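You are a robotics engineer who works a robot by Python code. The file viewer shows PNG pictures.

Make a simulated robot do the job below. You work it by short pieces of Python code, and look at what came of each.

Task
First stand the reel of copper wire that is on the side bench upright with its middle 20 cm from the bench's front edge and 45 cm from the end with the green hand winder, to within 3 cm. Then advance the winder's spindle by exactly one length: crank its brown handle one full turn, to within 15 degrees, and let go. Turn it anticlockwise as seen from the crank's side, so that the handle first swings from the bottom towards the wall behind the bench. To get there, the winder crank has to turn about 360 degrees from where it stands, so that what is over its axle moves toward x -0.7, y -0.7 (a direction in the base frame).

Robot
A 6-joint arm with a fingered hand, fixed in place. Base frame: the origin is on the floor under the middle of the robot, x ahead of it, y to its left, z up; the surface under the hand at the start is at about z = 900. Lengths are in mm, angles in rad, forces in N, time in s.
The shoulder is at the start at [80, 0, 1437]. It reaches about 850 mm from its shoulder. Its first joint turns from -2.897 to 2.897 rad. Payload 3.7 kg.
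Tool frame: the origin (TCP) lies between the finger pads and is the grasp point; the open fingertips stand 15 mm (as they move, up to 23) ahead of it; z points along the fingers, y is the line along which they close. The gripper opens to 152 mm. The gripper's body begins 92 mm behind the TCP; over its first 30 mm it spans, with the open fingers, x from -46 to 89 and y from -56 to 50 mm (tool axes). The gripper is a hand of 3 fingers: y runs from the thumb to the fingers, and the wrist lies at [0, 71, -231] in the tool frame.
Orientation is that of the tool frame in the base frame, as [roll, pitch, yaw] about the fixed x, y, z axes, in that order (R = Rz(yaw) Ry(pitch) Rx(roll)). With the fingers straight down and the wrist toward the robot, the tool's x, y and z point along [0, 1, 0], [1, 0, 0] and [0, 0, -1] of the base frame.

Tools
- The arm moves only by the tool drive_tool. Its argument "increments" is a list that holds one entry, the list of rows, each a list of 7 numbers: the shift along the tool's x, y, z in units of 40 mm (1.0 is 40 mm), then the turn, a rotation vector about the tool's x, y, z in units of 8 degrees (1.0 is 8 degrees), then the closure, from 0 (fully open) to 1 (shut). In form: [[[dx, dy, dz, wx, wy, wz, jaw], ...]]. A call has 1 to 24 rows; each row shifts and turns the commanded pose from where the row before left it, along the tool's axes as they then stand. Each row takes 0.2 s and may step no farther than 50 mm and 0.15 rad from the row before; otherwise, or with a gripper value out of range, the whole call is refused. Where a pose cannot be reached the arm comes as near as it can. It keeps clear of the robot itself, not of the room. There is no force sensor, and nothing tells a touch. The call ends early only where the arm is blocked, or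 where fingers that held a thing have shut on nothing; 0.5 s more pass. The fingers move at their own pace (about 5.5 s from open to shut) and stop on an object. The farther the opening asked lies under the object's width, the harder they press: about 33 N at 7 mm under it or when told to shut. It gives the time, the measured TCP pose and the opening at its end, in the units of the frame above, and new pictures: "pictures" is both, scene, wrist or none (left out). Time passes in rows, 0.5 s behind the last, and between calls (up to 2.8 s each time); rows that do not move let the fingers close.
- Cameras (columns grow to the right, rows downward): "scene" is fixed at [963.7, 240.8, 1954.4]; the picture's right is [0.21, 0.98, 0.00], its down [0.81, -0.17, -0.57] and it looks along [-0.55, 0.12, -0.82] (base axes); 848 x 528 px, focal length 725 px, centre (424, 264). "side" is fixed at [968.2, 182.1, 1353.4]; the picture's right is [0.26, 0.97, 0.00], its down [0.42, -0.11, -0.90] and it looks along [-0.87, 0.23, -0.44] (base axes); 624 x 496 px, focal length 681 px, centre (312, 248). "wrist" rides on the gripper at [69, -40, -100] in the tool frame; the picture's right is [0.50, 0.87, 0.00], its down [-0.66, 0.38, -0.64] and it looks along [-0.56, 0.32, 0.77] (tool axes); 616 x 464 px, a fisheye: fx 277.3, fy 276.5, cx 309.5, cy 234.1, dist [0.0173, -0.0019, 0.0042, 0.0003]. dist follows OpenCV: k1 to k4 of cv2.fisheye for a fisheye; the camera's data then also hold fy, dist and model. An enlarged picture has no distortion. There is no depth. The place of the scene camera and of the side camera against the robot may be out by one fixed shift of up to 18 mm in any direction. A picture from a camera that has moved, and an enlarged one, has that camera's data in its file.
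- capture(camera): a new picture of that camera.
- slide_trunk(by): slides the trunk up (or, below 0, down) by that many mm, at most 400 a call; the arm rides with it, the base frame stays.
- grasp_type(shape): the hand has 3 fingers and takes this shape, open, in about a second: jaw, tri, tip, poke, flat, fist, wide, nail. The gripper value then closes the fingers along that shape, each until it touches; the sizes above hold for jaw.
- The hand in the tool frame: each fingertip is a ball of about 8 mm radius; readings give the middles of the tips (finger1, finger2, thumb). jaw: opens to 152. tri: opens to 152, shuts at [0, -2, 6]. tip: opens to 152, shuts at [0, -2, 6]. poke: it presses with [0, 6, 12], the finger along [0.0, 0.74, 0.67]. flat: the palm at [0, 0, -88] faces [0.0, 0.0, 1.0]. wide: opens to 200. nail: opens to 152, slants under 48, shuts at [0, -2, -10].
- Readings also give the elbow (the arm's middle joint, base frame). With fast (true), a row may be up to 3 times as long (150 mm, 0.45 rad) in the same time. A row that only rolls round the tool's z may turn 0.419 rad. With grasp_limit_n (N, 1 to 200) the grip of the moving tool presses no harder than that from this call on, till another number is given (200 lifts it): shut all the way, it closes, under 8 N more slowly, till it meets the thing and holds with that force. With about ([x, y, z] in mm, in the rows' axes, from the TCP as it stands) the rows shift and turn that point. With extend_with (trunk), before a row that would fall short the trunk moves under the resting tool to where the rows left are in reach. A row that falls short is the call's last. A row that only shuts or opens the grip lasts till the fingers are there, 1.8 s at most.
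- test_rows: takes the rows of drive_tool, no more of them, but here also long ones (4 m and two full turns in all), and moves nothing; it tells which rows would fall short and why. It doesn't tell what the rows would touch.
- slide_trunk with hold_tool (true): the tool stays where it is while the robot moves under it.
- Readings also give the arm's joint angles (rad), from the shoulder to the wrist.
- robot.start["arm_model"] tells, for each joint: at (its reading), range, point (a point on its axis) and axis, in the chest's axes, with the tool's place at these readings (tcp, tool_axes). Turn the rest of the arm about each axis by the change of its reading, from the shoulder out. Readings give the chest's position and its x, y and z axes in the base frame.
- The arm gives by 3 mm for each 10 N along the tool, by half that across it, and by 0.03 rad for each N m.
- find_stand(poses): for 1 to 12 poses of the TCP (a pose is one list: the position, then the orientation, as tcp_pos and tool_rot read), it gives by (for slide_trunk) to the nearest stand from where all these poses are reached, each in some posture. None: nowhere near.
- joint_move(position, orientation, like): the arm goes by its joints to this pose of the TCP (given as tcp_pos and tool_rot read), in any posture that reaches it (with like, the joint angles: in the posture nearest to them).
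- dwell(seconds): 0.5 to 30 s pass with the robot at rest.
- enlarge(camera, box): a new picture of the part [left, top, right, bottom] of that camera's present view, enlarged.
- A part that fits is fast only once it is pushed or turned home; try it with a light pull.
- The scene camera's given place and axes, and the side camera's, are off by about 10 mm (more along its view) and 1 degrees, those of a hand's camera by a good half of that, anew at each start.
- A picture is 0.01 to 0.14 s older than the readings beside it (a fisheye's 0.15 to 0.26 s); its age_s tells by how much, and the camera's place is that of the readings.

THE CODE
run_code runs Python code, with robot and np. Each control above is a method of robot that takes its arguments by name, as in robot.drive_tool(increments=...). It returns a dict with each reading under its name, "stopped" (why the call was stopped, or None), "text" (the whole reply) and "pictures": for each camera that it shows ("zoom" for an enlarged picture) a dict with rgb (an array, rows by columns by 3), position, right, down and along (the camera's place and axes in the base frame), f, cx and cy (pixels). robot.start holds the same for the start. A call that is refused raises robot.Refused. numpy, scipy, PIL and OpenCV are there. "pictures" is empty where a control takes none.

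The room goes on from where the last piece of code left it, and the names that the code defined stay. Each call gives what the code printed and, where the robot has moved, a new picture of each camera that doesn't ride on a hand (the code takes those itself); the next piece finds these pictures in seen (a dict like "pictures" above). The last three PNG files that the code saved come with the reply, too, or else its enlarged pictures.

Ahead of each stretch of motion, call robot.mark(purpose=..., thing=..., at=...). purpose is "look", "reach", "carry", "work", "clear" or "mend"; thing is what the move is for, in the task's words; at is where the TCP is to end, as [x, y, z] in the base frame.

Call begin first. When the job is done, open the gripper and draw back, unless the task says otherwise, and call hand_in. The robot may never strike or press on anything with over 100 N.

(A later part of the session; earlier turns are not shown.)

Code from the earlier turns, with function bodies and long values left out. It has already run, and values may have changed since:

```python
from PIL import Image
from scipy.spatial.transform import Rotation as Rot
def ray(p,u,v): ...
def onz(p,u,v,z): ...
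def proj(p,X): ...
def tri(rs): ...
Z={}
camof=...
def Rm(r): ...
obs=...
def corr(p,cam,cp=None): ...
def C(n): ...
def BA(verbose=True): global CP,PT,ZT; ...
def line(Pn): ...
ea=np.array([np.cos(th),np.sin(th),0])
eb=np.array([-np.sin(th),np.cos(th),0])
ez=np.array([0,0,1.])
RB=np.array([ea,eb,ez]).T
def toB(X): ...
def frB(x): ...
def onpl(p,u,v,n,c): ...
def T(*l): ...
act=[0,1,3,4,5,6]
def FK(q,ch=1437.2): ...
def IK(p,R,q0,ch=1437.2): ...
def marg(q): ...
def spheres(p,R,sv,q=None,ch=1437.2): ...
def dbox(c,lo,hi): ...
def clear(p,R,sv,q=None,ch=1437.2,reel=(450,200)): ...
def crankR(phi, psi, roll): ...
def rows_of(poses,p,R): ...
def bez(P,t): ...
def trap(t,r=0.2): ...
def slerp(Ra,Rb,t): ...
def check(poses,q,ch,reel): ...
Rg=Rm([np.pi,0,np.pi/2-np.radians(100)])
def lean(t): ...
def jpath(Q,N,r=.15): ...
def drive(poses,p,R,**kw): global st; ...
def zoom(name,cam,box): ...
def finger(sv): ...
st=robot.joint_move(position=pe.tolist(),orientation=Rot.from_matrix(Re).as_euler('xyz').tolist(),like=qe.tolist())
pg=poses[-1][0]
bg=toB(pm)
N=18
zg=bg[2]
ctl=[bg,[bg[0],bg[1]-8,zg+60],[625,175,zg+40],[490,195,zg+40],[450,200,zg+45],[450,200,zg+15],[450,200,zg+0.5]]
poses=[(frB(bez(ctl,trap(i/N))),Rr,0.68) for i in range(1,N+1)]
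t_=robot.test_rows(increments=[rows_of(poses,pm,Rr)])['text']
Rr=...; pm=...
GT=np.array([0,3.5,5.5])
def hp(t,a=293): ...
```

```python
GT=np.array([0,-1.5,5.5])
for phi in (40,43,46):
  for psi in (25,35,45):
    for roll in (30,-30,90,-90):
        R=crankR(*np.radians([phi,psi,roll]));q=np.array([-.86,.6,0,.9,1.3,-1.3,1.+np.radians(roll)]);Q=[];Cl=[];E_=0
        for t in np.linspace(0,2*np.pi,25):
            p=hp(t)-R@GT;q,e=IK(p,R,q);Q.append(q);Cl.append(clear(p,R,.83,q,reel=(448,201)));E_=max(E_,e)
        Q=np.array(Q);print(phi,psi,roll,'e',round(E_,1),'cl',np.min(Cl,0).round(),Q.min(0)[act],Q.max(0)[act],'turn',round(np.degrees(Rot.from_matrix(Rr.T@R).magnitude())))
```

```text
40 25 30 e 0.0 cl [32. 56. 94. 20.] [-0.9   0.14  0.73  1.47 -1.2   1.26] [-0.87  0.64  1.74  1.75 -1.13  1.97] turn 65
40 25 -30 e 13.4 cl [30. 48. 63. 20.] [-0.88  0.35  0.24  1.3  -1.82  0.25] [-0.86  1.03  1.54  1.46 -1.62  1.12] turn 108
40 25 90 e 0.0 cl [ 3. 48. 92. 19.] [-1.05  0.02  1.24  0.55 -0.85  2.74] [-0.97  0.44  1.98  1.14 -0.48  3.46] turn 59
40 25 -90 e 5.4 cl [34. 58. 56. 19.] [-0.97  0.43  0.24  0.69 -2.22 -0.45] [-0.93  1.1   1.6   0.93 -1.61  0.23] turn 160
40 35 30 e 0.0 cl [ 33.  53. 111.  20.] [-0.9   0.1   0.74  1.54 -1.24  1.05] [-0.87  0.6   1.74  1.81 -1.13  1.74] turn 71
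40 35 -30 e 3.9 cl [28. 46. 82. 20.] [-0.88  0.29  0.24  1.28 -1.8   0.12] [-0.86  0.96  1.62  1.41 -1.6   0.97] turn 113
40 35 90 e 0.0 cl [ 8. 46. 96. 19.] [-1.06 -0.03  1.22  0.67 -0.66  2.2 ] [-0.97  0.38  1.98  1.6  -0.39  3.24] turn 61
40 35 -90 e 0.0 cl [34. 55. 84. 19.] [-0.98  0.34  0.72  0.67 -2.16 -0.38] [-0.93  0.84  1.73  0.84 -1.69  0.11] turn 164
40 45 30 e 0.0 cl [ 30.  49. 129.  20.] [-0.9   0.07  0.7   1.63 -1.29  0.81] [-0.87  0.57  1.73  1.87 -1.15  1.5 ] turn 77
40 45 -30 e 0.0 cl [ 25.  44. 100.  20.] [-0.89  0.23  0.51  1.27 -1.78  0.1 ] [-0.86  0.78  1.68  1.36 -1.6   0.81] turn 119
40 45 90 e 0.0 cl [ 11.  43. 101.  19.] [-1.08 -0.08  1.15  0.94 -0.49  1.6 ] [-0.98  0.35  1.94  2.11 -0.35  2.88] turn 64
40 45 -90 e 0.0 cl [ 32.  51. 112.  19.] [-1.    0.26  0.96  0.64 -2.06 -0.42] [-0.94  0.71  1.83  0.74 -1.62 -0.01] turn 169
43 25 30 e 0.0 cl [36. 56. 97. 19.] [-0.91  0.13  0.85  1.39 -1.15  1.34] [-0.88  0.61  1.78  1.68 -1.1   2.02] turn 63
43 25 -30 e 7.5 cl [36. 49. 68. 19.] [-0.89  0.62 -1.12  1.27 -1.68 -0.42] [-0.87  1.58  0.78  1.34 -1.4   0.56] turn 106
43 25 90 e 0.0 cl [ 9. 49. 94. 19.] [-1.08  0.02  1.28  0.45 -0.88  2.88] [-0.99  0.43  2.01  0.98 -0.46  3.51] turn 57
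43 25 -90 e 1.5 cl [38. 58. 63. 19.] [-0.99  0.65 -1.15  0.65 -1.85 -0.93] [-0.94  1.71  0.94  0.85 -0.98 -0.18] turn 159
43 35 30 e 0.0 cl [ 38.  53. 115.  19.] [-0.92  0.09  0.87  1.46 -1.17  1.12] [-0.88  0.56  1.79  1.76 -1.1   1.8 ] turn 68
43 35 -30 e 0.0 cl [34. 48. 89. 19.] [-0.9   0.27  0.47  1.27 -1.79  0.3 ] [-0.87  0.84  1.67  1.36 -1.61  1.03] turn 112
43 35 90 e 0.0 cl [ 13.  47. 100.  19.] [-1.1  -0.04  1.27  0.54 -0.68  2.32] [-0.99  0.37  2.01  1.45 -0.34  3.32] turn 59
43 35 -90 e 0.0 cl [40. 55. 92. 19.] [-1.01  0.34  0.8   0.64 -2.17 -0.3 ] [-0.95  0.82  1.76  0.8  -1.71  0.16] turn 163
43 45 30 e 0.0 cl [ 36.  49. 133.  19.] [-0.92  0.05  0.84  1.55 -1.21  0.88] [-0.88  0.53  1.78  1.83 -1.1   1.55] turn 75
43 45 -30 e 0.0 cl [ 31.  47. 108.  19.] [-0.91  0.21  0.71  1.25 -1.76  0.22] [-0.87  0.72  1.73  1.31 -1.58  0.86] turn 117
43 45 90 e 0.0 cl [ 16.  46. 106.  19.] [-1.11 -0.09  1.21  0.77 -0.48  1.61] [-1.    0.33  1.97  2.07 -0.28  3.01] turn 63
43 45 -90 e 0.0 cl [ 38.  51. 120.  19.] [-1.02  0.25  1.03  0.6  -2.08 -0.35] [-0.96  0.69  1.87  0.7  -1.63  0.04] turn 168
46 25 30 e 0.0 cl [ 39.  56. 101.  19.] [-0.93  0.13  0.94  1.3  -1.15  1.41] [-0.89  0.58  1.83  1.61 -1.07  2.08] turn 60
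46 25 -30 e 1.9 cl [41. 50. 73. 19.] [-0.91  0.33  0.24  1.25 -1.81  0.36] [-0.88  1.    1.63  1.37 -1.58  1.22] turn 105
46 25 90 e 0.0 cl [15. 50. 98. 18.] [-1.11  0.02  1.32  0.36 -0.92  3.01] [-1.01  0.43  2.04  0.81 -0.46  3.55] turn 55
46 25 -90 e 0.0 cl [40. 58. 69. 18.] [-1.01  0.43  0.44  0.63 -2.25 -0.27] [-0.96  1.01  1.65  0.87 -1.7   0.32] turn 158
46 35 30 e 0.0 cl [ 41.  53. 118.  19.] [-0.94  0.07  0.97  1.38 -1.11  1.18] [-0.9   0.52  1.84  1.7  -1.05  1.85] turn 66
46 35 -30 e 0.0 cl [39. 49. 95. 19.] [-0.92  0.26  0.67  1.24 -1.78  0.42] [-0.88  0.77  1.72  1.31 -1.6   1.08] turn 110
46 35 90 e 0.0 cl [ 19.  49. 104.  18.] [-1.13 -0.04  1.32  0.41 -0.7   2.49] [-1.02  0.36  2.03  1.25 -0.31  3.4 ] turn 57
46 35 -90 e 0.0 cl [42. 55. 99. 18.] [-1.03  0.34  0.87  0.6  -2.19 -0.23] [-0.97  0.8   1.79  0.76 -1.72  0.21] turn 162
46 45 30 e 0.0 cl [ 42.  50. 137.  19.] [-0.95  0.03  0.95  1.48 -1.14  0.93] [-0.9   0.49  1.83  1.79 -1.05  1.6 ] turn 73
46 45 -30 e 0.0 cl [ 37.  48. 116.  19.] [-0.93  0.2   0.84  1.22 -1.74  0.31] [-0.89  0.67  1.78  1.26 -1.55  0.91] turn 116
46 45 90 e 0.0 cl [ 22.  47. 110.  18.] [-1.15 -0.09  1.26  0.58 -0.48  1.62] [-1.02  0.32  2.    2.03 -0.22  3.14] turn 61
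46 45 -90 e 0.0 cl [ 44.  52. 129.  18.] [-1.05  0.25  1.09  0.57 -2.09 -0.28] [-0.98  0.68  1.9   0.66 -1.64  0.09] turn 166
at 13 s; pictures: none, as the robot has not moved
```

```python
RC=crankR(*np.radians([42,30,30]));GT=np.array([-2.1,1.2,5.5])
def hclear(p,R,j,t=0):
    c,r=spheres(p,R,j);c=toB(c);h=toB(hp(t))
    return (np.sqrt((c[:,0]-np.clip(c[:,0],250,310))**2+(c[:,1]-h[1])**2+(c[:,2]-h[2])**2)-r-11).min()
pgr=hp(0,291)-RC@GT;dap=ea*.6-RC[:,2]*.4;dap/=np.linalg.norm(dap);ppre=pgr+52*dap
bm=toB(pm);plow=pm-[0,0,1.5]
rel=[(plow,Rr,0.68),(plow,Rr,0.28)]
N=20
ctl=[toB(plow),bm+[0,0,75],bm+[0,0,115],bm+[-30,-15,125],toB(ppre+45*dap)+[0,0,20],toB(ppre)]
go=[(frB(bez(ctl,trap(i/N,.15))),slerp(Rr,RC,trap((i-5)/14)),0.28+0.30*trap((i-6)/12)) for i in range(1,N+1)]
qpre=check(rel+go,np.array(st['joint angles']),st['chest position'][2],(448,201))
print([round(hclear(*x)) for x in go],[round(hclear(pgr+d*dap,RC,.58)) for d in range(52,-1,-4)])
print(robot.test_rows(increments=[rows_of(rel+go,pm,Rr)])['text'])
```

```text
[448. 201. 948.] 0.68 e 0.0 m 0.4 [-0.92  0.61  1.1   0.34 -1.09  2.6 ] cl [-11.  29.  37. 148.]
[448. 201. 948.] 0.28 e 0.0 m 0.4 [-0.92  0.61  1.1   0.34 -1.09  2.6 ] cl [ 11.  29.  37. 148.]
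[448. 201. 952.] 0.28 e 0.0 m 0.4 [-0.92  0.61  1.11  0.34 -1.1   2.61] cl [ 11.  33.  37. 148.]
[448. 201. 962.] 0.28 e 0.0 m 0.38 [-0.92  0.61  1.15  0.33 -1.14  2.62] cl [ 11.  43.  37. 148.]
[448. 201. 979.] 0.28 e 0.0 m 0.36 [-0.92  0.62  1.2   0.32 -1.2   2.64] cl [ 11.  60.  37. 148.]
[448. 200. 996.] 0.28 e 0.0 m 0.34 [-0.92  0.62  1.25  0.31 -1.25  2.66] cl [ 13.  77.  38. 147.]
[ 446.  200. 1011.] 0.28 e 0.0 m 0.32 [-0.92  0.63  1.3   0.31 -1.3   2.68] cl [ 21.  92.  39. 146.]
[ 444.  198. 1024.] 0.28 e 0.0 m 0.32 [-0.92  0.63  1.35  0.32 -1.34  2.69] cl [ 29. 105.  42. 147.]
[ 441.  196. 1034.] 0.29 e 0.0 m 0.34 [-0.91  0.61  1.41  0.37 -1.35  2.66] cl [ 35. 113.  47. 144.]
[ 437.  193. 1042.] 0.31 e 0.0 m 0.39 [-0.89  0.57  1.49  0.45 -1.35  2.62] cl [ 39. 118.  54. 138.]
[ 432.  189. 1047.] 0.34 e 0.0 m 0.45 [-0.86  0.53  1.55  0.56 -1.33  2.55] cl [ 40. 120.  62. 132.]
[ 426.  184. 1050.] 0.37 e 0.0 m 0.52 [-0.84  0.48  1.59  0.67 -1.3   2.48] cl [ 41. 121.  71. 125.]
[ 420.  179. 1050.] 0.4 e 0.0 m 0.61 [-0.81  0.44  1.62  0.78 -1.27  2.39] cl [ 40. 120.  81. 119.]
[ 412.  173. 1048.] 0.43 e 0.0 m 0.71 [-0.79  0.4   1.62  0.91 -1.24  2.29] cl [ 37. 117.  92. 112.]
[ 404.  166. 1044.] 0.46 e 0.0 m 0.8 [-0.77  0.36  1.61  1.04 -1.21  2.17] cl [ 32. 112. 103. 105.]
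[ 394.  160. 1038.] 0.49 e 0.0 m 0.82 [-0.76  0.32  1.58  1.17 -1.19  2.03] cl [ 26. 105. 113.  98.]
[ 385.  153. 1030.] 0.52 e 0.0 m 0.82 [-0.75  0.3   1.52  1.31 -1.19  1.87] cl [ 19.  96. 124.  90.]
[ 374.  148. 1021.] 0.55 e 0.0 m 0.8 [-0.74  0.29  1.44  1.45 -1.21  1.7 ] cl [ 16.  87. 134.  82.]
[ 363.  144. 1011.] 0.57 e 0.0 m 0.77 [-0.75  0.3   1.33  1.57 -1.24  1.53] cl [ 14.  76. 142.  72.]
[ 353.  143. 1003.] 0.58 e 0.0 m 0.75 [-0.76  0.31  1.24  1.64 -1.26  1.42] cl [ 11.  67. 147.  64.]
[347. 143. 998.] 0.58 e 0.0 m 0.74 [-0.77  0.32  1.2   1.67 -1.26  1.37] cl [ 10.  62. 150.  58.]
[345. 143. 997.] 0.58 e 0.0 m 0.75 [-0.77  0.32  1.19  1.67 -1.26  1.37] cl [  9.  61. 151.  56.]
[88, 88, 89, 89, 91, 93, 95, 97, 97, 95, 91, 85, 78, 70, 60, 50, 41, 31, 26, 24] [24, 23, 21, 20, 19, 18, 17, 16, 16, 14, 13, 13, 12, 11]
every row is in reach
fingertips at the last pose, as now bent (base frame): [[311.0, 497.0, 982.0], [251.0, 471.0, 977.0], [261.0, 509.0, 1024.0]]
at 13 s; pictures: scene, side
```

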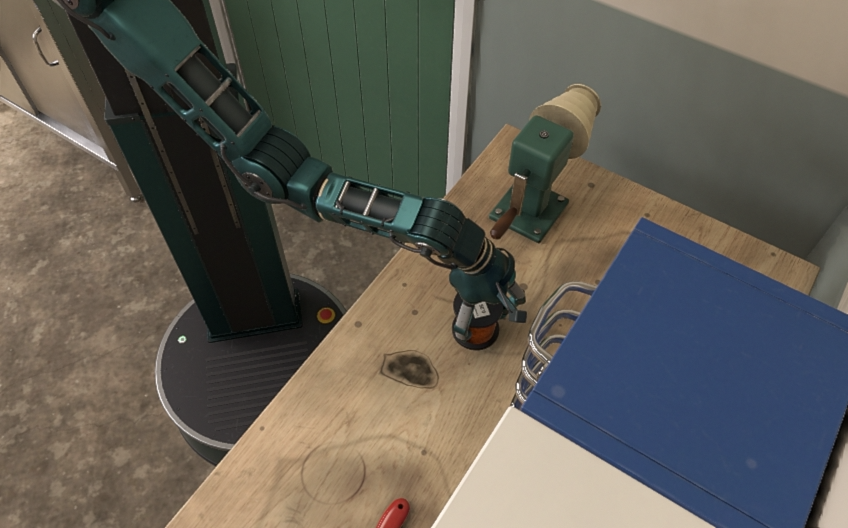

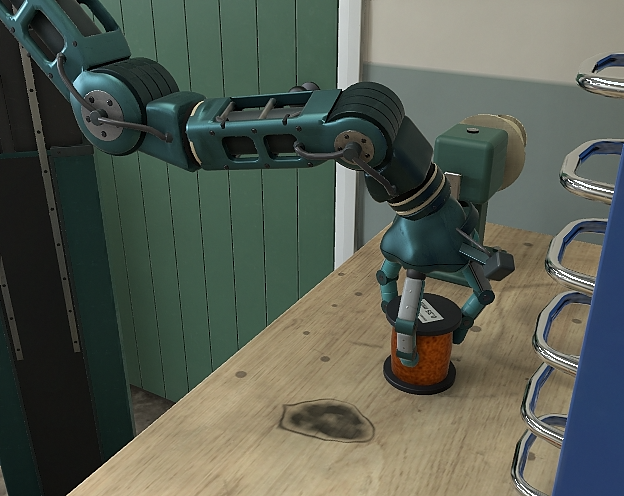

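```python
robot.mark(purpose='clear',thing='reel of copper wire',at=plow.tolist())
pm,Rr=drive([(plow,Rr,0.68),(plow,Rr,0.26)],pm,Rr,pictures='wrist')
Image.fromarray(st['pictures']['wrist']['rgb']).save('w4.png')
ppre=pgr+36*dap;bm=toB(pm);N=20
ctl=[bm,bm+[0,0,75],bm+[0,0,115],bm+[-35,-20,125],toB(ppre+25*dap)+[0,-8,35],toB(ppre)]
go=[(frB(bez(ctl,trap(i/N,.15))),slerp(Rr,RC,trap((i-5)/15)),0.26+0.34*trap((i-6)/12)) for i in range(1,N+1)]
qpre=check(go,np.array(st['joint angles']),st['chest position'][2],(448,201))
print([round(hclear(*x)) for x in go],[round(hclear(pgr+d*dap,RC,.6)) for d in range(36,-1,-4)])
print(robot.test_rows(increments=[rows_of(go,pm,Rr)])['text'])
```

```text
time_s: 14.8
tcp_pos: [388.0, 457.4, 948.7]
tool_rot: [-3.141, -0.002, -0.174]
width: 111.9
shape: jaw
fingertips: [[55.4, 32.0, 7.5], [-55.8, 31.6, 6.2], [0.0, -64.0, 5.5]]
joint angles: [-0.918, 0.6, 0.0, 1.119, 0.339, -1.1, 2.606]
elbow: [214.4, 177.9, 1176.7]
joints allow a turn about the tool's z of: [0.175, -1.047]
trunk travel left (down, up): [-798.0, 42.0]
chest position: [0.6, -1.1, 1436.6]
chest axes: [[1.0, 0.0, 0.0], [0.0, 1.0, -0.0001], [0.0, 0.0001, 1.0]]
bench [447.77 200.7  948.7 ] err [-0.57 -0.14  0.8 ] rot err [0.1  0.07 0.  ]
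[448. 201. 952.] 0.26 e 0.0 m 0.39 [-0.92  0.61  1.12  0.33 -1.11  2.61] cl [ 13.  33.  38. 148.]
[448. 201. 963.] 0.26 e 0.0 m 0.38 [-0.92  0.61  1.16  0.33 -1.15  2.62] cl [ 13.  44.  38. 148.]
[448. 201. 979.] 0.26 e 0.0 m 0.36 [-0.92  0.61  1.21  0.32 -1.2   2.64] cl [ 13.  60.  38. 147.]
[447. 200. 996.] 0.26 e 0.0 m 0.34 [-0.92  0.62  1.26  0.31 -1.26  2.67] cl [ 13.  77.  39. 147.]
[ 445.  199. 1011.] 0.26 e 0.0 m 0.32 [-0.92  0.63  1.3   0.31 -1.3   2.68] cl [ 21.  92.  40. 145.]
[ 442.  197. 1024.] 0.26 e 0.0 m 0.31 [-0.93  0.63  1.35  0.32 -1.34  2.69] cl [ 29. 104.  44. 145.]
[ 438.  195. 1034.] 0.27 e 0.0 m 0.32 [-0.92  0.61  1.41  0.36 -1.36  2.68] cl [ 35. 113.  49. 141.]
[ 433.  192. 1042.] 0.29 e 0.0 m 0.36 [-0.9   0.58  1.49  0.43 -1.36  2.64] cl [ 38. 118.  56. 134.]
[ 426.  187. 1047.] 0.32 e 0.0 m 0.41 [-0.88  0.53  1.55  0.52 -1.34  2.59] cl [ 41. 121.  65. 126.]
[ 418.  182. 1050.] 0.36 e 0.0 m 0.47 [-0.87  0.49  1.6   0.61 -1.31  2.53] cl [ 42. 122.  75. 118.]
[ 409.  177. 1051.] 0.39 e 0.0 m 0.54 [-0.85  0.45  1.63  0.71 -1.27  2.46] cl [ 41. 121.  87. 109.]
[ 399.  170. 1049.] 0.43 e 0.0 m 0.63 [-0.84  0.4   1.65  0.82 -1.23  2.37] cl [ 39. 119.  98.  99.]
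[ 388.  164. 1045.] 0.47 e 0.0 m 0.73 [-0.83  0.36  1.65  0.93 -1.19  2.27] cl [ 34. 114. 111.  90.]
[ 376.  157. 1039.] 0.5 e 0.0 m 0.85 [-0.83  0.33  1.62  1.06 -1.15  2.14] cl [ 28. 108. 123.  80.]
[ 364.  152. 1031.] 0.54 e 0.0 m 0.88 [-0.82  0.3   1.58  1.19 -1.13  2.  ] cl [ 26.  99. 134.  70.]
[ 353.  147. 1021.] 0.57 e 0.0 m 0.89 [-0.82  0.28  1.51  1.33 -1.12  1.83] cl [ 27.  89. 144.  61.]
[ 343.  144. 1010.] 0.59 e 0.0 m 0.87 [-0.82  0.28  1.4   1.48 -1.14  1.64] cl [ 24.  77. 151.  52.]
[ 335.  144. 1001.] 0.6 e 0.0 m 0.83 [-0.81  0.3   1.28  1.59 -1.17  1.48] cl [ 19.  66. 155.  46.]
[331. 145. 995.] 0.6 e 0.0 m 0.8 [-0.81  0.32  1.19  1.66 -1.21  1.38] cl [ 14.  60. 156.  42.]
[330. 146. 993.] 0.6 e 0.0 m 0.78 [-0.81  0.33  1.16  1.68 -1.22  1.35] cl [ 12.  57. 156.  41.]
[87, 87, 88, 88, 89, 90, 92, 93, 92, 88, 83, 76, 67, 57, 46, 35, 26, 21, 18, 18] [18, 16, 15, 15, 14, 13, 12, 11, 11, 10]
every row is in reach
fingertips at the last pose, as now bent (base frame): [[324.0, 513.0, 969.0], [224.0, 464.0, 958.0], [242.0, 535.0, 1041.0]]
at 15 s; pictures: scene, side, w4.png
```

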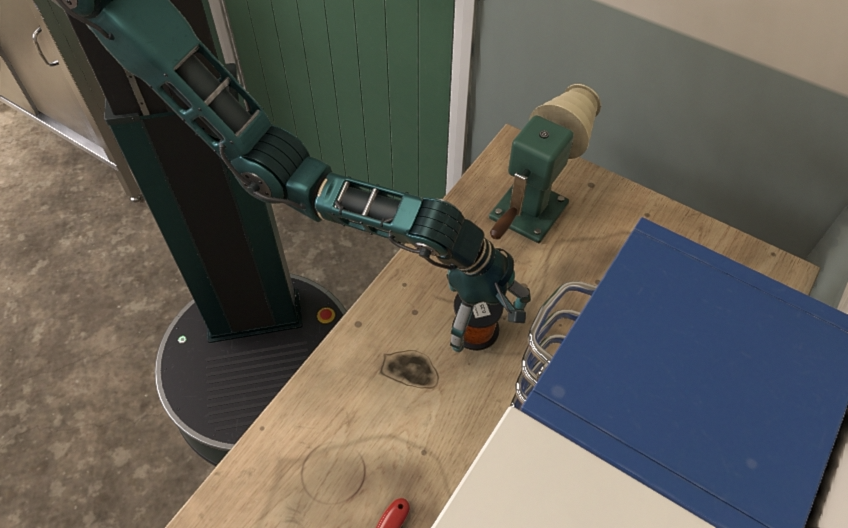

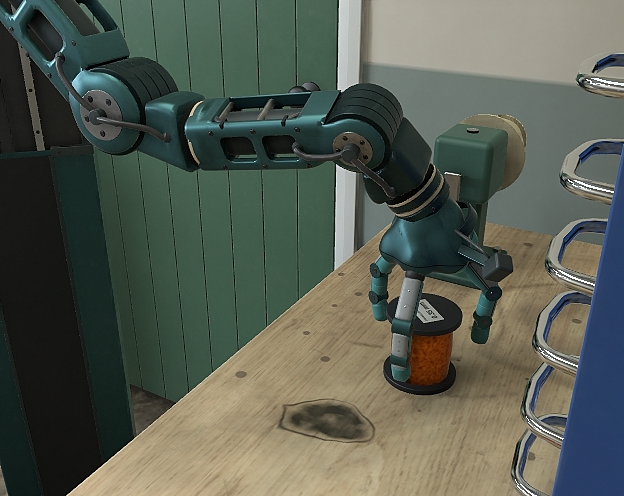

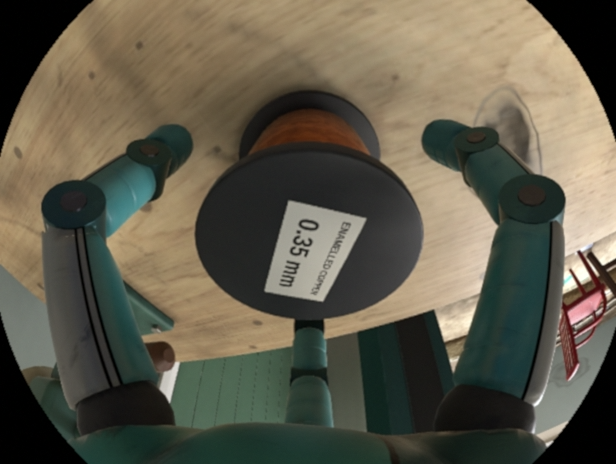

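```python
ppre=pgr+36*dap+RB@[-2,-1,3];ctl[-1]=toB(ppre)
go=[(frB(bez(ctl,trap(i/N,.15))),slerp(Rr,RC,trap((i-5)/15)),0.26+0.34*trap((i-6)/12)) for i in range(1,N+1)]
robot.mark(purpose='reach',thing="winder's brown handle",at=pgr.tolist())
pm,Rr=drive(go,pm,Rr,pictures='wrist')
Z['W5']=st['pictures']['wrist'];camof['W5']='wrist'
Image.fromarray(Z['W5']['rgb']).resize((1232,928),Image.LANCZOS).save('w5.png')
zoom('j1','scene',[440,160,560,280]);zoom('j2','side',[370,160,500,340])
```

```text
time_s: 19.1
tcp_pos: [263.9, 500.3, 996.0]
tool_rot: [-2.191, -0.108, 0.442]
width: 59.8
shape: jaw
fingertips: [[34.1, 19.2, 5.6], [-32.9, 18.2, 6.4], [0.0, -38.1, 5.3]]
joint angles: [-0.813, 0.318, 0.0, 1.189, 1.677, -1.215, 1.363]
elbow: [175.4, 101.5, 1122.2]
joints allow a turn about the tool's z of: [1.047, -4.887]
trunk travel left (down, up): [-798.0, 42.0]
chest position: [0.8, -0.9, 1436.6]
chest axes: [[1.0, 0.0, -0.0001], [0.0, 1.0, -0.0003], [0.0001, 0.0003, 1.0]]
bench [329.44 143.8  996.  ] err [ 1.84 -0.71  0.4 ] rot err [-0.14  0.19 -0.24]
at 19 s; pictures: scene, side, w5.png, j1.png, j2.png
```

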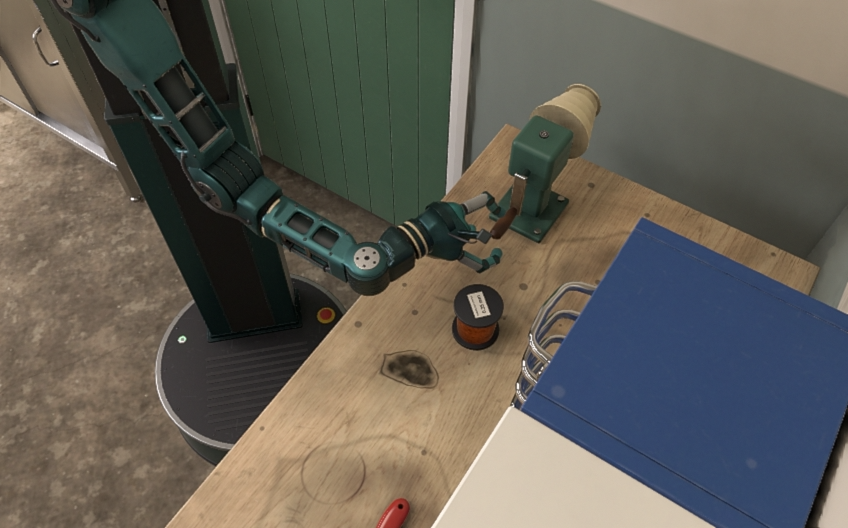

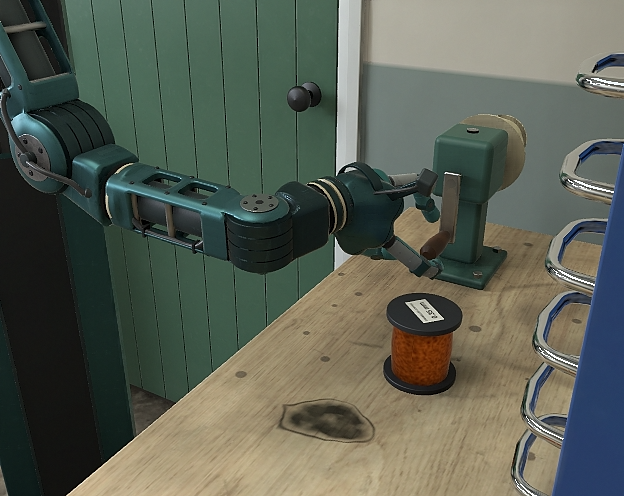

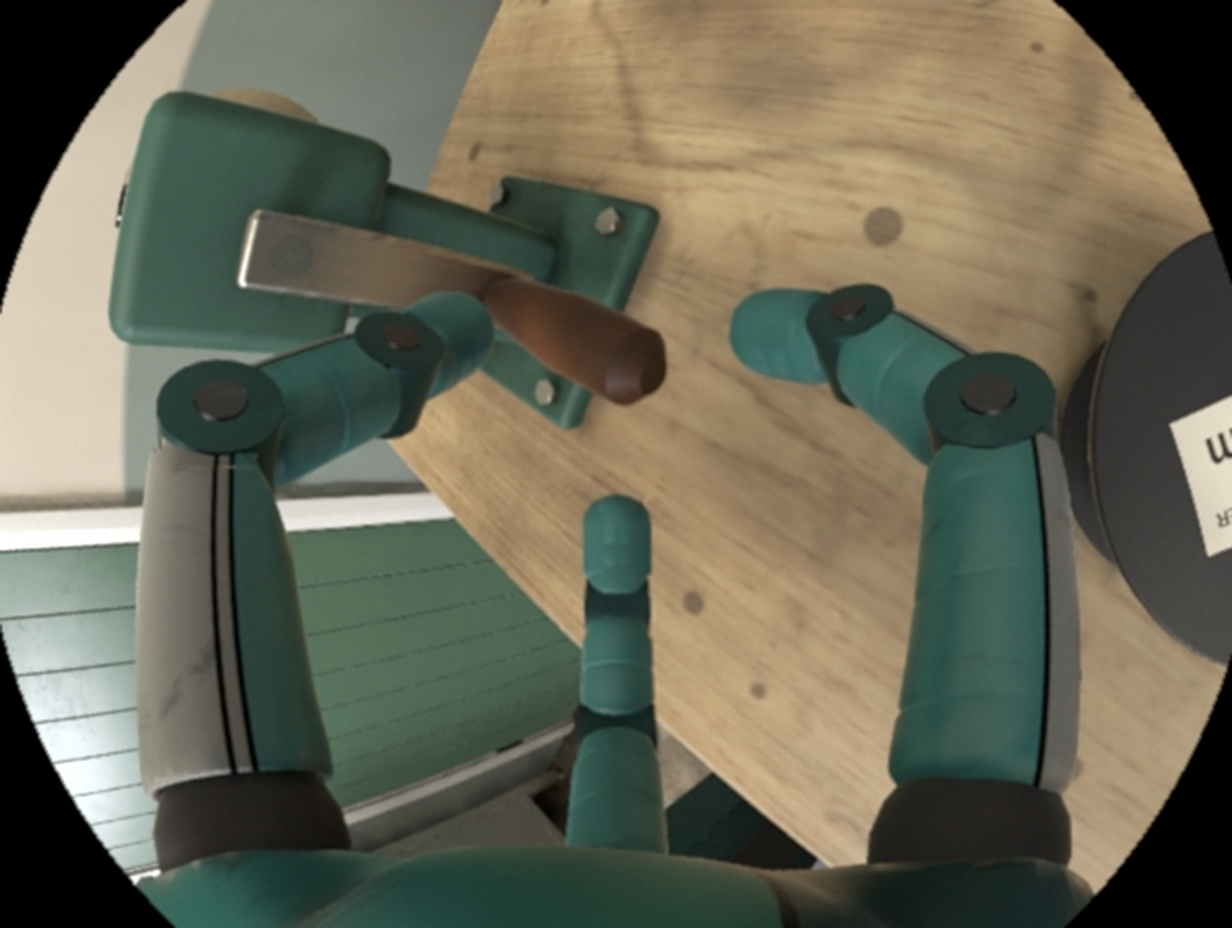

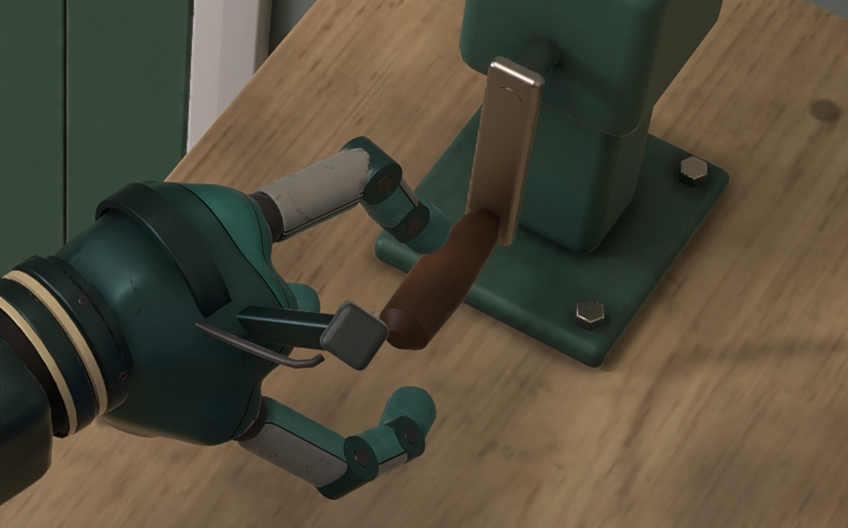

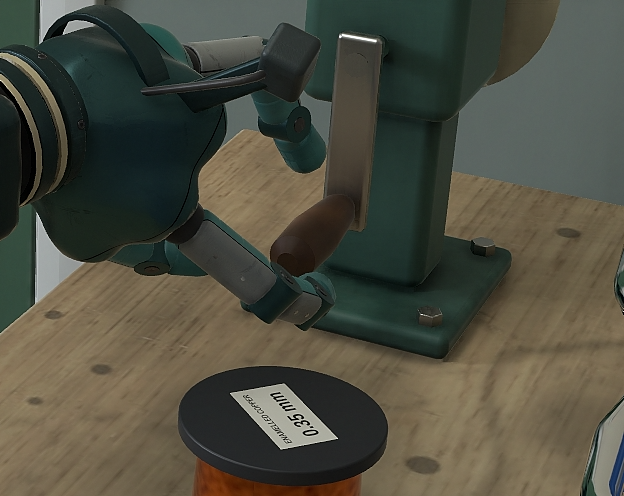

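```python
zoom('k1','wrist',[105,85,205,165]);zoom('k2','wrist',[230,90,350,220]);zoom('k3','side',[425,160,485,250])
```

```text
at 19 s; pictures: k1.png, k2.png, k3.png
```

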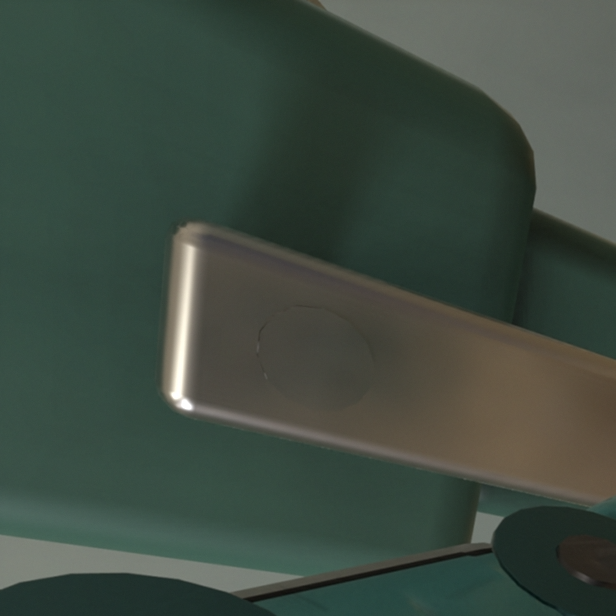

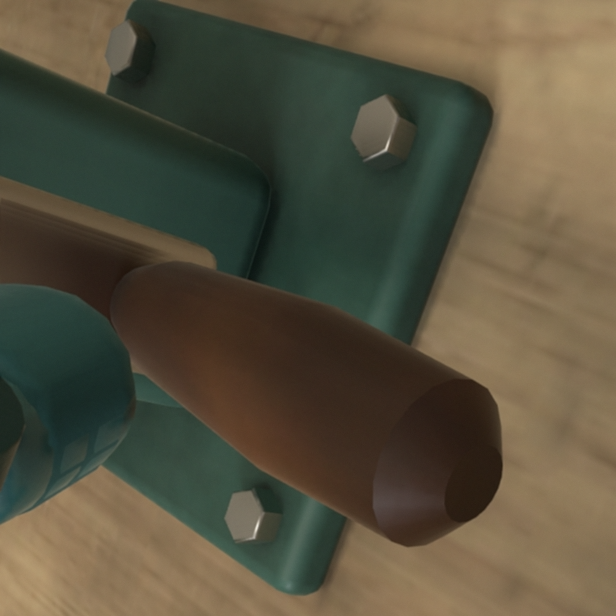

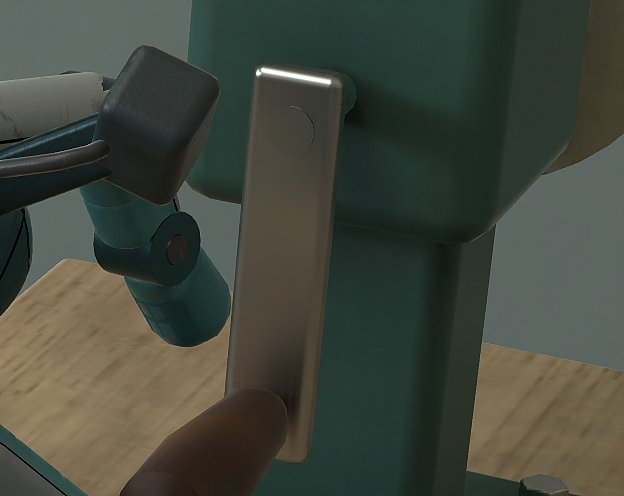

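```python
obs['AX']=[('k1',315,358),('k3',290,130),('g1',446,135)]
obs['HE']=[('k2',473,484),('g1',298,452),('f1',233,394)]
obs['B1']+=[('k2',245,515),('g1',327,298)]
obs['B2']+=[('k2',374,129),('g1',557,415)]
obs['B3']=[('k2',121,47),('g1',695,223),('g2',527,363)]
obs['K5'].append(('W5',441.5,113));obs['K7'].append(('W5',545,148));obs['K4'].append(('W5',379,345))
BA(False)
for k in ('AX','HE','B1','B2','B3','CN','KC'):
    print(k,toB(PT[k]),[((proj(C(n),PT[k])-[u,v])*np.linalg.norm(PT[k]-C(n)['position'])/Z[n]['f']).round(1) for n,u,v in obs[k]])
lab=np.array([onz(C('j2'),u,v,ZT+79.7) for u,v in ((230,393),(284,383),(338,438),(281,450))]);print('reel',toB(lab.mean(0))-toB(PT['KC']))
print('handle root',toB(onpl(C('k2'),165,313,ea,toB(PT['AX'])[0])),toB(onpl(C('k3'),254,423,ea,toB(PT['AX'])[0])))
```

```text
scene [-1.59 -9.46 -8.78] [0.03, 0.24, -0.89]
side [-5.66 -2.84  6.61] [0.35, 0.05, -0.32]
wrist [-0.67  5.71  5.41] [-0.83, -0.15, 0.73]
zt 901.7513943271736 cost 18.905828212232542
AX [ 249.98  153.18 1051.84] [array([-0. , -0.2]), array([-0.4,  0.1]), array([ 0.2, -0.1])]
HE [320.84 153.12 979.94] [array([-0.3, -0.1]), array([-0.2,  0.2]), array([0.1, 0. ])]
B1 [221.79 112.58 920.62] [array([0. , 0.1]), array([0. , 0.1]), array([-0.2,  0.2]), array([0.1, 0.1])]
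B2 [222.29 194.75 921.2 ] [array([0.3, 0.1]), array([-0.3,  0. ]), array([ 0.2, -0.1]), array([ 0.1, -0.3])]
B3 [130.65 195.11 922.05] [array([0.1, 0.1]), array([-0.1, -0. ]), array([ 0.2, -0.2])]
CN [ 175.82  152.68 1104.11] [array([0., 0.]), array([-0., -0.])]
KC [ -0.19   5.29 901.69] [array([0.1, 0.4]), array([ 0.1, -0.2]), array([-0.2, -0.3])]
reel [450.11 195.92  79.76]
handle root [249.98 153.29 976.34] [249.98 151.86 976.96]
at 19 s; pictures: none, as the robot has not moved
```

```python
CB,CZ,CR=152.6,1052.0,72.4
def hp(t,a=291): return frB([a,CB+CR*np.sin(t),CZ-CR*np.cos(t)])
pgr=hp(0)-RC@GT;N=6
b_=[pm,(pm+pgr)/2+RB@[2,1,-2],pgr]
go=[(bez(b_,trap(i/N,.3)),slerp(Rr,RC,i/N),0.6+0.07*i/N) for i in range(1,N+1)]+[(pgr,RC,1.0)]
print([round(hclear(*x)) for x in go])
pm,Rr=drive(go,pm,Rr,pictures='wrist',grasp_limit_n=15)
def tips():
    Tb=toB(np.array([pm+Rr@np.array(t) for t in st['fingertips']]))
    A=2*(Tb[1:,1:]-Tb[0,1:]);c=np.linalg.solve(A,(Tb[1:,1:]**2).sum(1)-(Tb[0,1:]**2).sum())
    print('tips',Tb.round(1).tolist(),'centre',c,'r',np.linalg.norm(Tb[0,1:]-c).round(1),'angle',np.degrees(np.arctan2(c[0]-CB,CZ-c[1])).round(1),'radius',np.hypot(c[0]-CB,CZ-c[1]).round(1))
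tips()
def savew(n):
    Z[n]=st['pictures']['wrist'];camof[n]='wrist';Image.fromarray(Z[n]['rgb']).resize((1232,928),Image.LANCZOS).save(n+'.png')
savew('W6');zoom('l1','wrist',[250,140,380,270]);zoom('l2','side',[390,180,490,300])
```

```text
[19, 14, 10, 8, 7, 6, -16]
time_s: 22.2
tcp_pos: [245.2, 531.4, 984.7]
tool_rot: [-2.197, -0.113, 0.454]
width: 23.8
shape: jaw
fingertips: [[18.1, 10.1, 5.4], [-17.8, 9.7, 6.4], [0.3, -16.9, 5.7]]
joint angles: [-0.897, 0.375, 0.0, 1.058, 1.712, -1.15, 1.272]
elbow: [175.8, 120.8, 1134.3]
joints allow a turn about the tool's z of: [0.873, -4.887]
trunk travel left (down, up): [-798.0, 42.0]
chest position: [0.3, -0.4, 1437.7]
chest axes: [[1.0, 0.0, 0.0], [0.0, 1.0, -0.0006], [0.0, 0.0006, 1.0]]
bench [294.26 152.73 984.7 ] err [-0.83 -0.13  0.71] rot err [ 0.01 -0.23  0.41]
tips [[302.1, 170.4, 975.5], [289.3, 137.1, 971.2], [280.3, 156.7, 995.0]] centre [153.15 977.95] r 17.4 angle 0.4 radius 74.1
at 22 s; pictures: scene, side, W6.png, l1.png, l2.png
```

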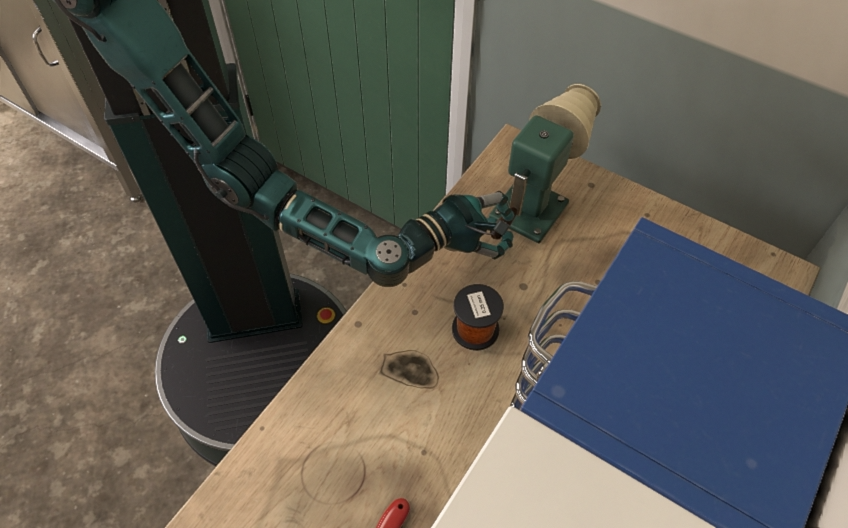

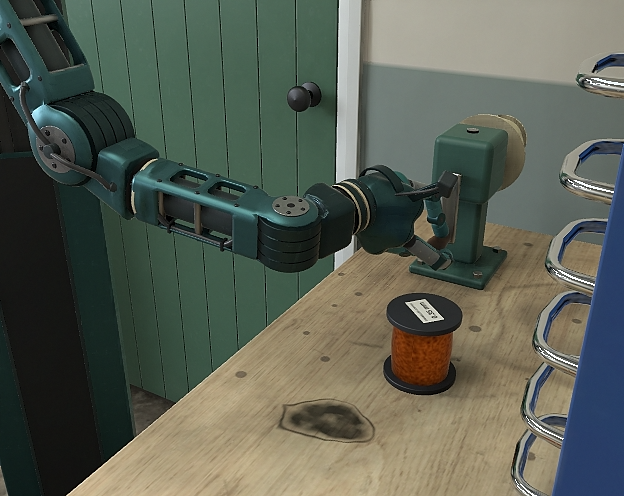

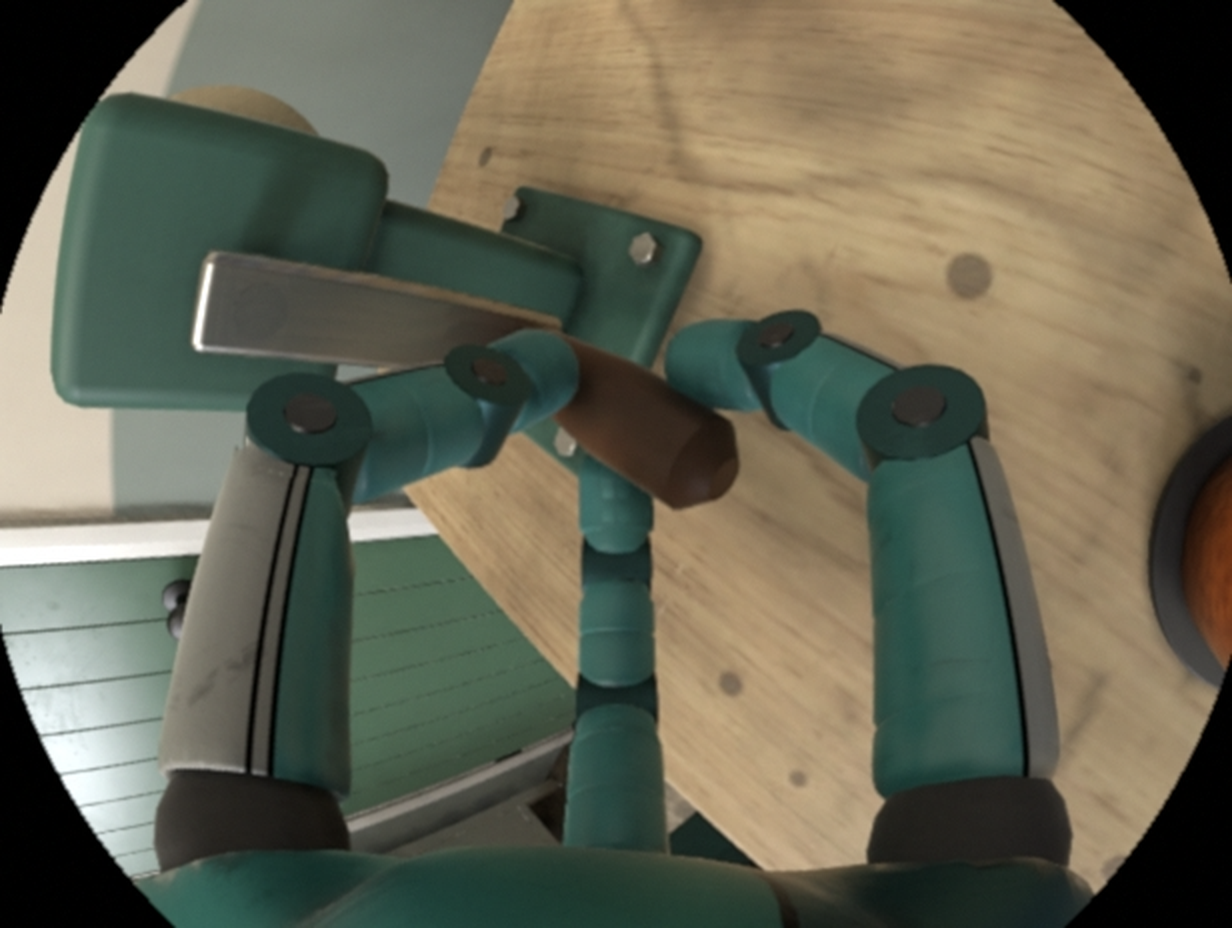

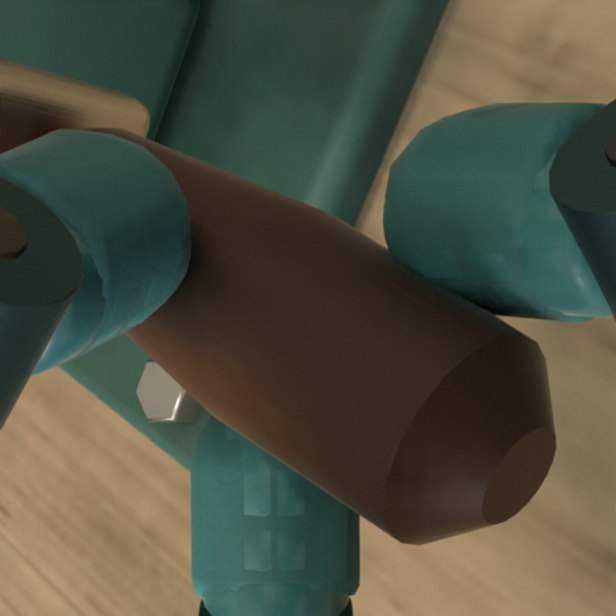

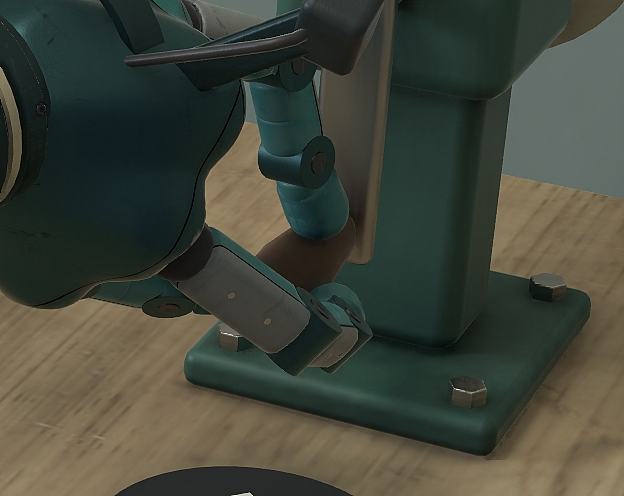

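```python
pS=(pm+pgr)/2;CRr=72.8
def cp_(deg): t=np.radians(deg);return pS+CRr*(np.sin(t)*eb+(1-np.cos(t))*ez)
full=[(cp_(d),RC,1.0) for d in np.linspace(15,360,24)]
t_=robot.test_rows(increments=[rows_of(full,pm,Rr)])['text'];print(t_)
seg=[(cp_(d),RC,1.0) for d in (3,9,18,28,38,48,58,68,78,86,90)]
if t_.startswith('every'):
    robot.mark(purpose='work',thing="winder's brown handle",at=pS.tolist())
    pm,Rr=drive(seg,pm,Rr,pictures='wrist');tips()
    savew('W7');zoom('m1','wrist',[250,140,380,270]);zoom('m2','side',[400,110,540,270])
```

```text
every row is in reach
fingertips at the last pose, as now bent (base frame): [[263.0, 538.0, 974.0], [232.0, 523.0, 970.0], [238.0, 543.0, 994.0]]
time_s: 24.8
tcp_pos: [295.1, 582.6, 1057.4]
tool_rot: [-2.199, -0.113, 0.45]
width: 19.7
shape: jaw
fingertips: [[11.4, 6.4, 3.4], [-19.9, 10.6, 5.9], [-0.2, -2.0, -1.7]]
joint angles: [-0.881, 0.6, 0.0, 0.948, 1.658, -1.148, 1.4]
elbow: [220.8, 170.0, 1176.6]
joints allow a turn about the tool's z of: [1.047, -5.061]
trunk travel left (down, up): [-798.0, 42.0]
chest position: [1.0, 0.3, 1437.8]
chest axes: [[1.0, 0.0002, -0.0001], [-0.0002, 1.0, -0.0002], [0.0001, 0.0002, 1.0]]
bench [ 293.65  224.22 1057.4 ] err [-1.02 -1.37  0.26] rot err [-0.02 -0.33  0.17]
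tips [[298.6, 235.3, 1051.6], [288.9, 206.4, 1043.2], [293.7, 223.7, 1060.0]] centre [ 221.58 1044.82] r 15.3 angle 84.1 radius 69.4
at 27 s; pictures: scene, side, W7.png, m1.png, m2.png
```

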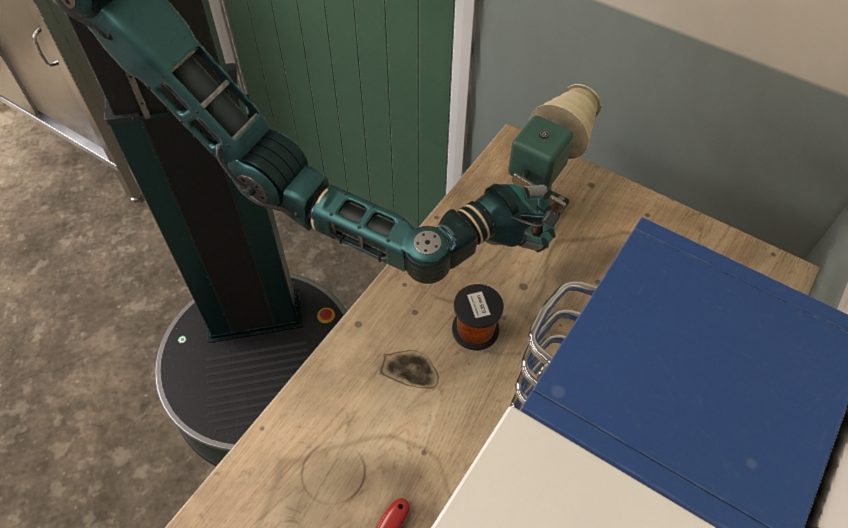

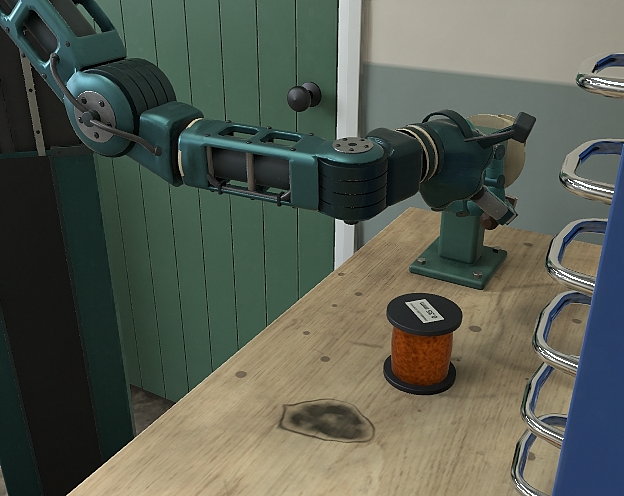

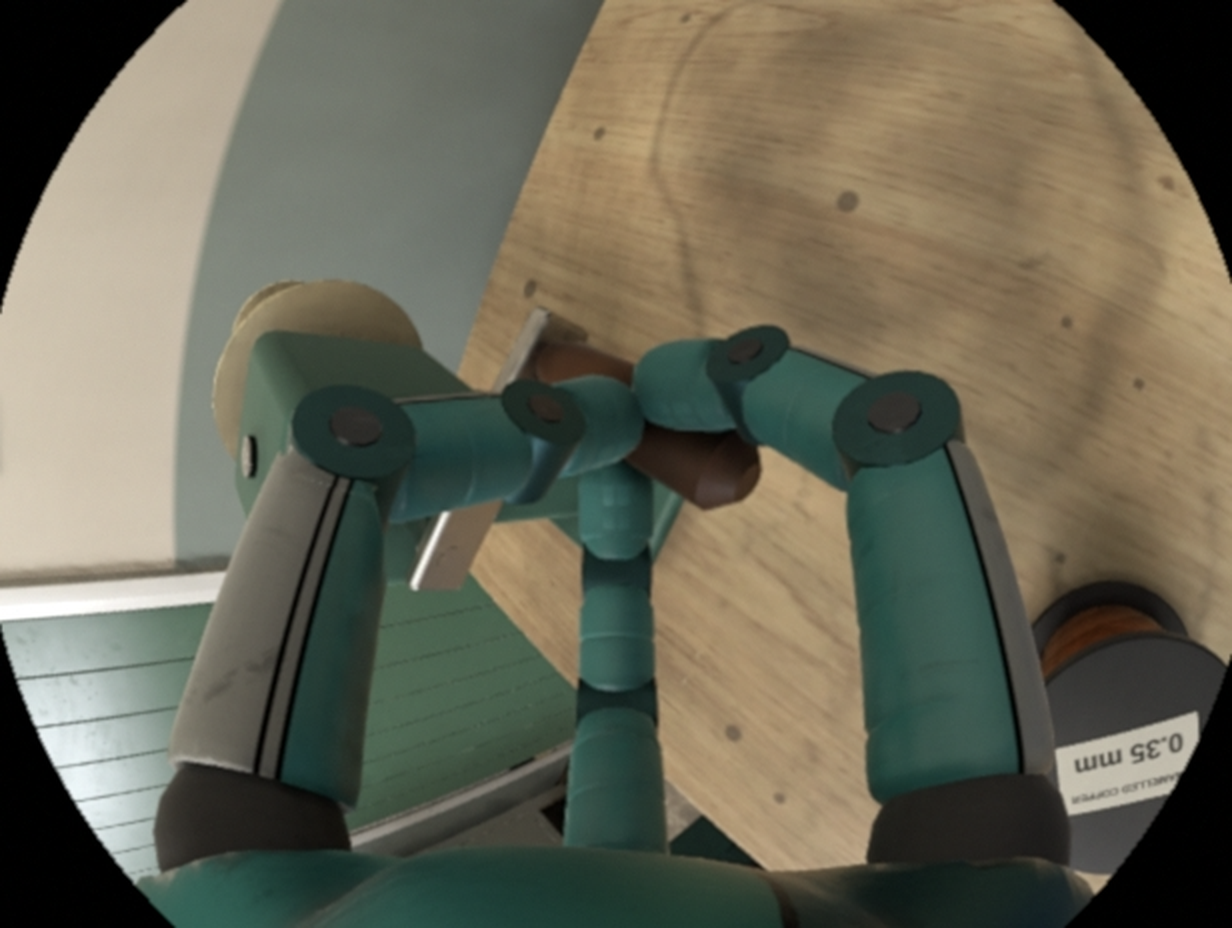

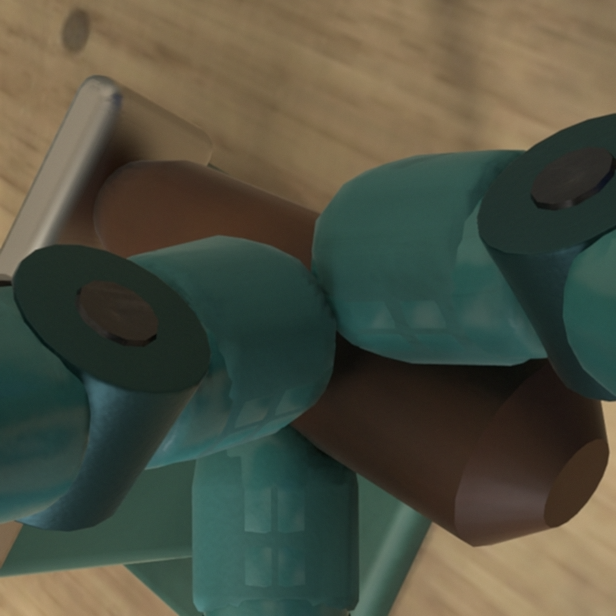

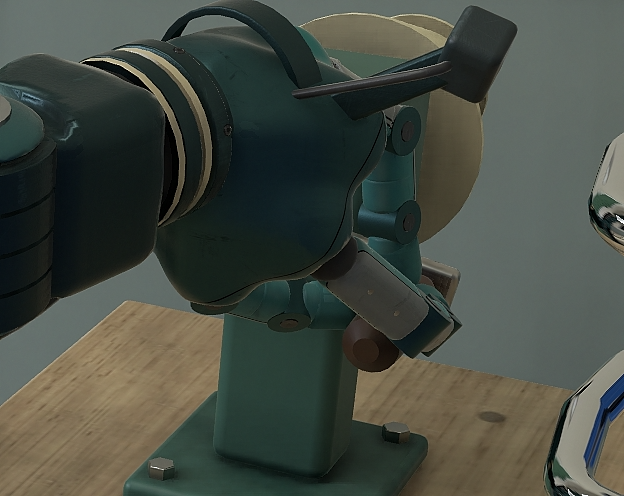

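```python
h,r_=T(('m2',367,352),('m1',576,484));print(h,r_,'angle',np.degrees(np.arctan2(h[1]-153.1,1051.9-h[2])),'radius',np.hypot(h[1]-153.1,1051.9-h[2]))
zoom('m3','wrist',[310,180,410,280])
def crop(n,box,k=4):
    a=Z[n]['rgb'][box[1]:box[3],box[0]:box[2]].astype(float);a=np.clip((a-15)*3.0,0,255).astype('uint8')
    return np.array(Image.fromarray(a).resize((800,800),Image.BICUBIC))
Image.fromarray(np.hstack([crop('k2',(340,365,530,555)),crop('l1',(350,320,590,560))])).save('cmp.png')
a=np.clip((Z['m3']['rgb'].astype(float)-15)*3,0,255).astype('uint8');Image.fromarray(a).resize((1232,1232),Image.BICUBIC).save('m3b.png')
zoom('m4','scene',[480,110,600,260])
```

```text
[ 321.22  223.58 1038.91] [0.6 0.6] angle 79.5544786005815 radius 71.66994454333775
at 31 s; pictures: cmp.png, m3b.png, m4.png
```

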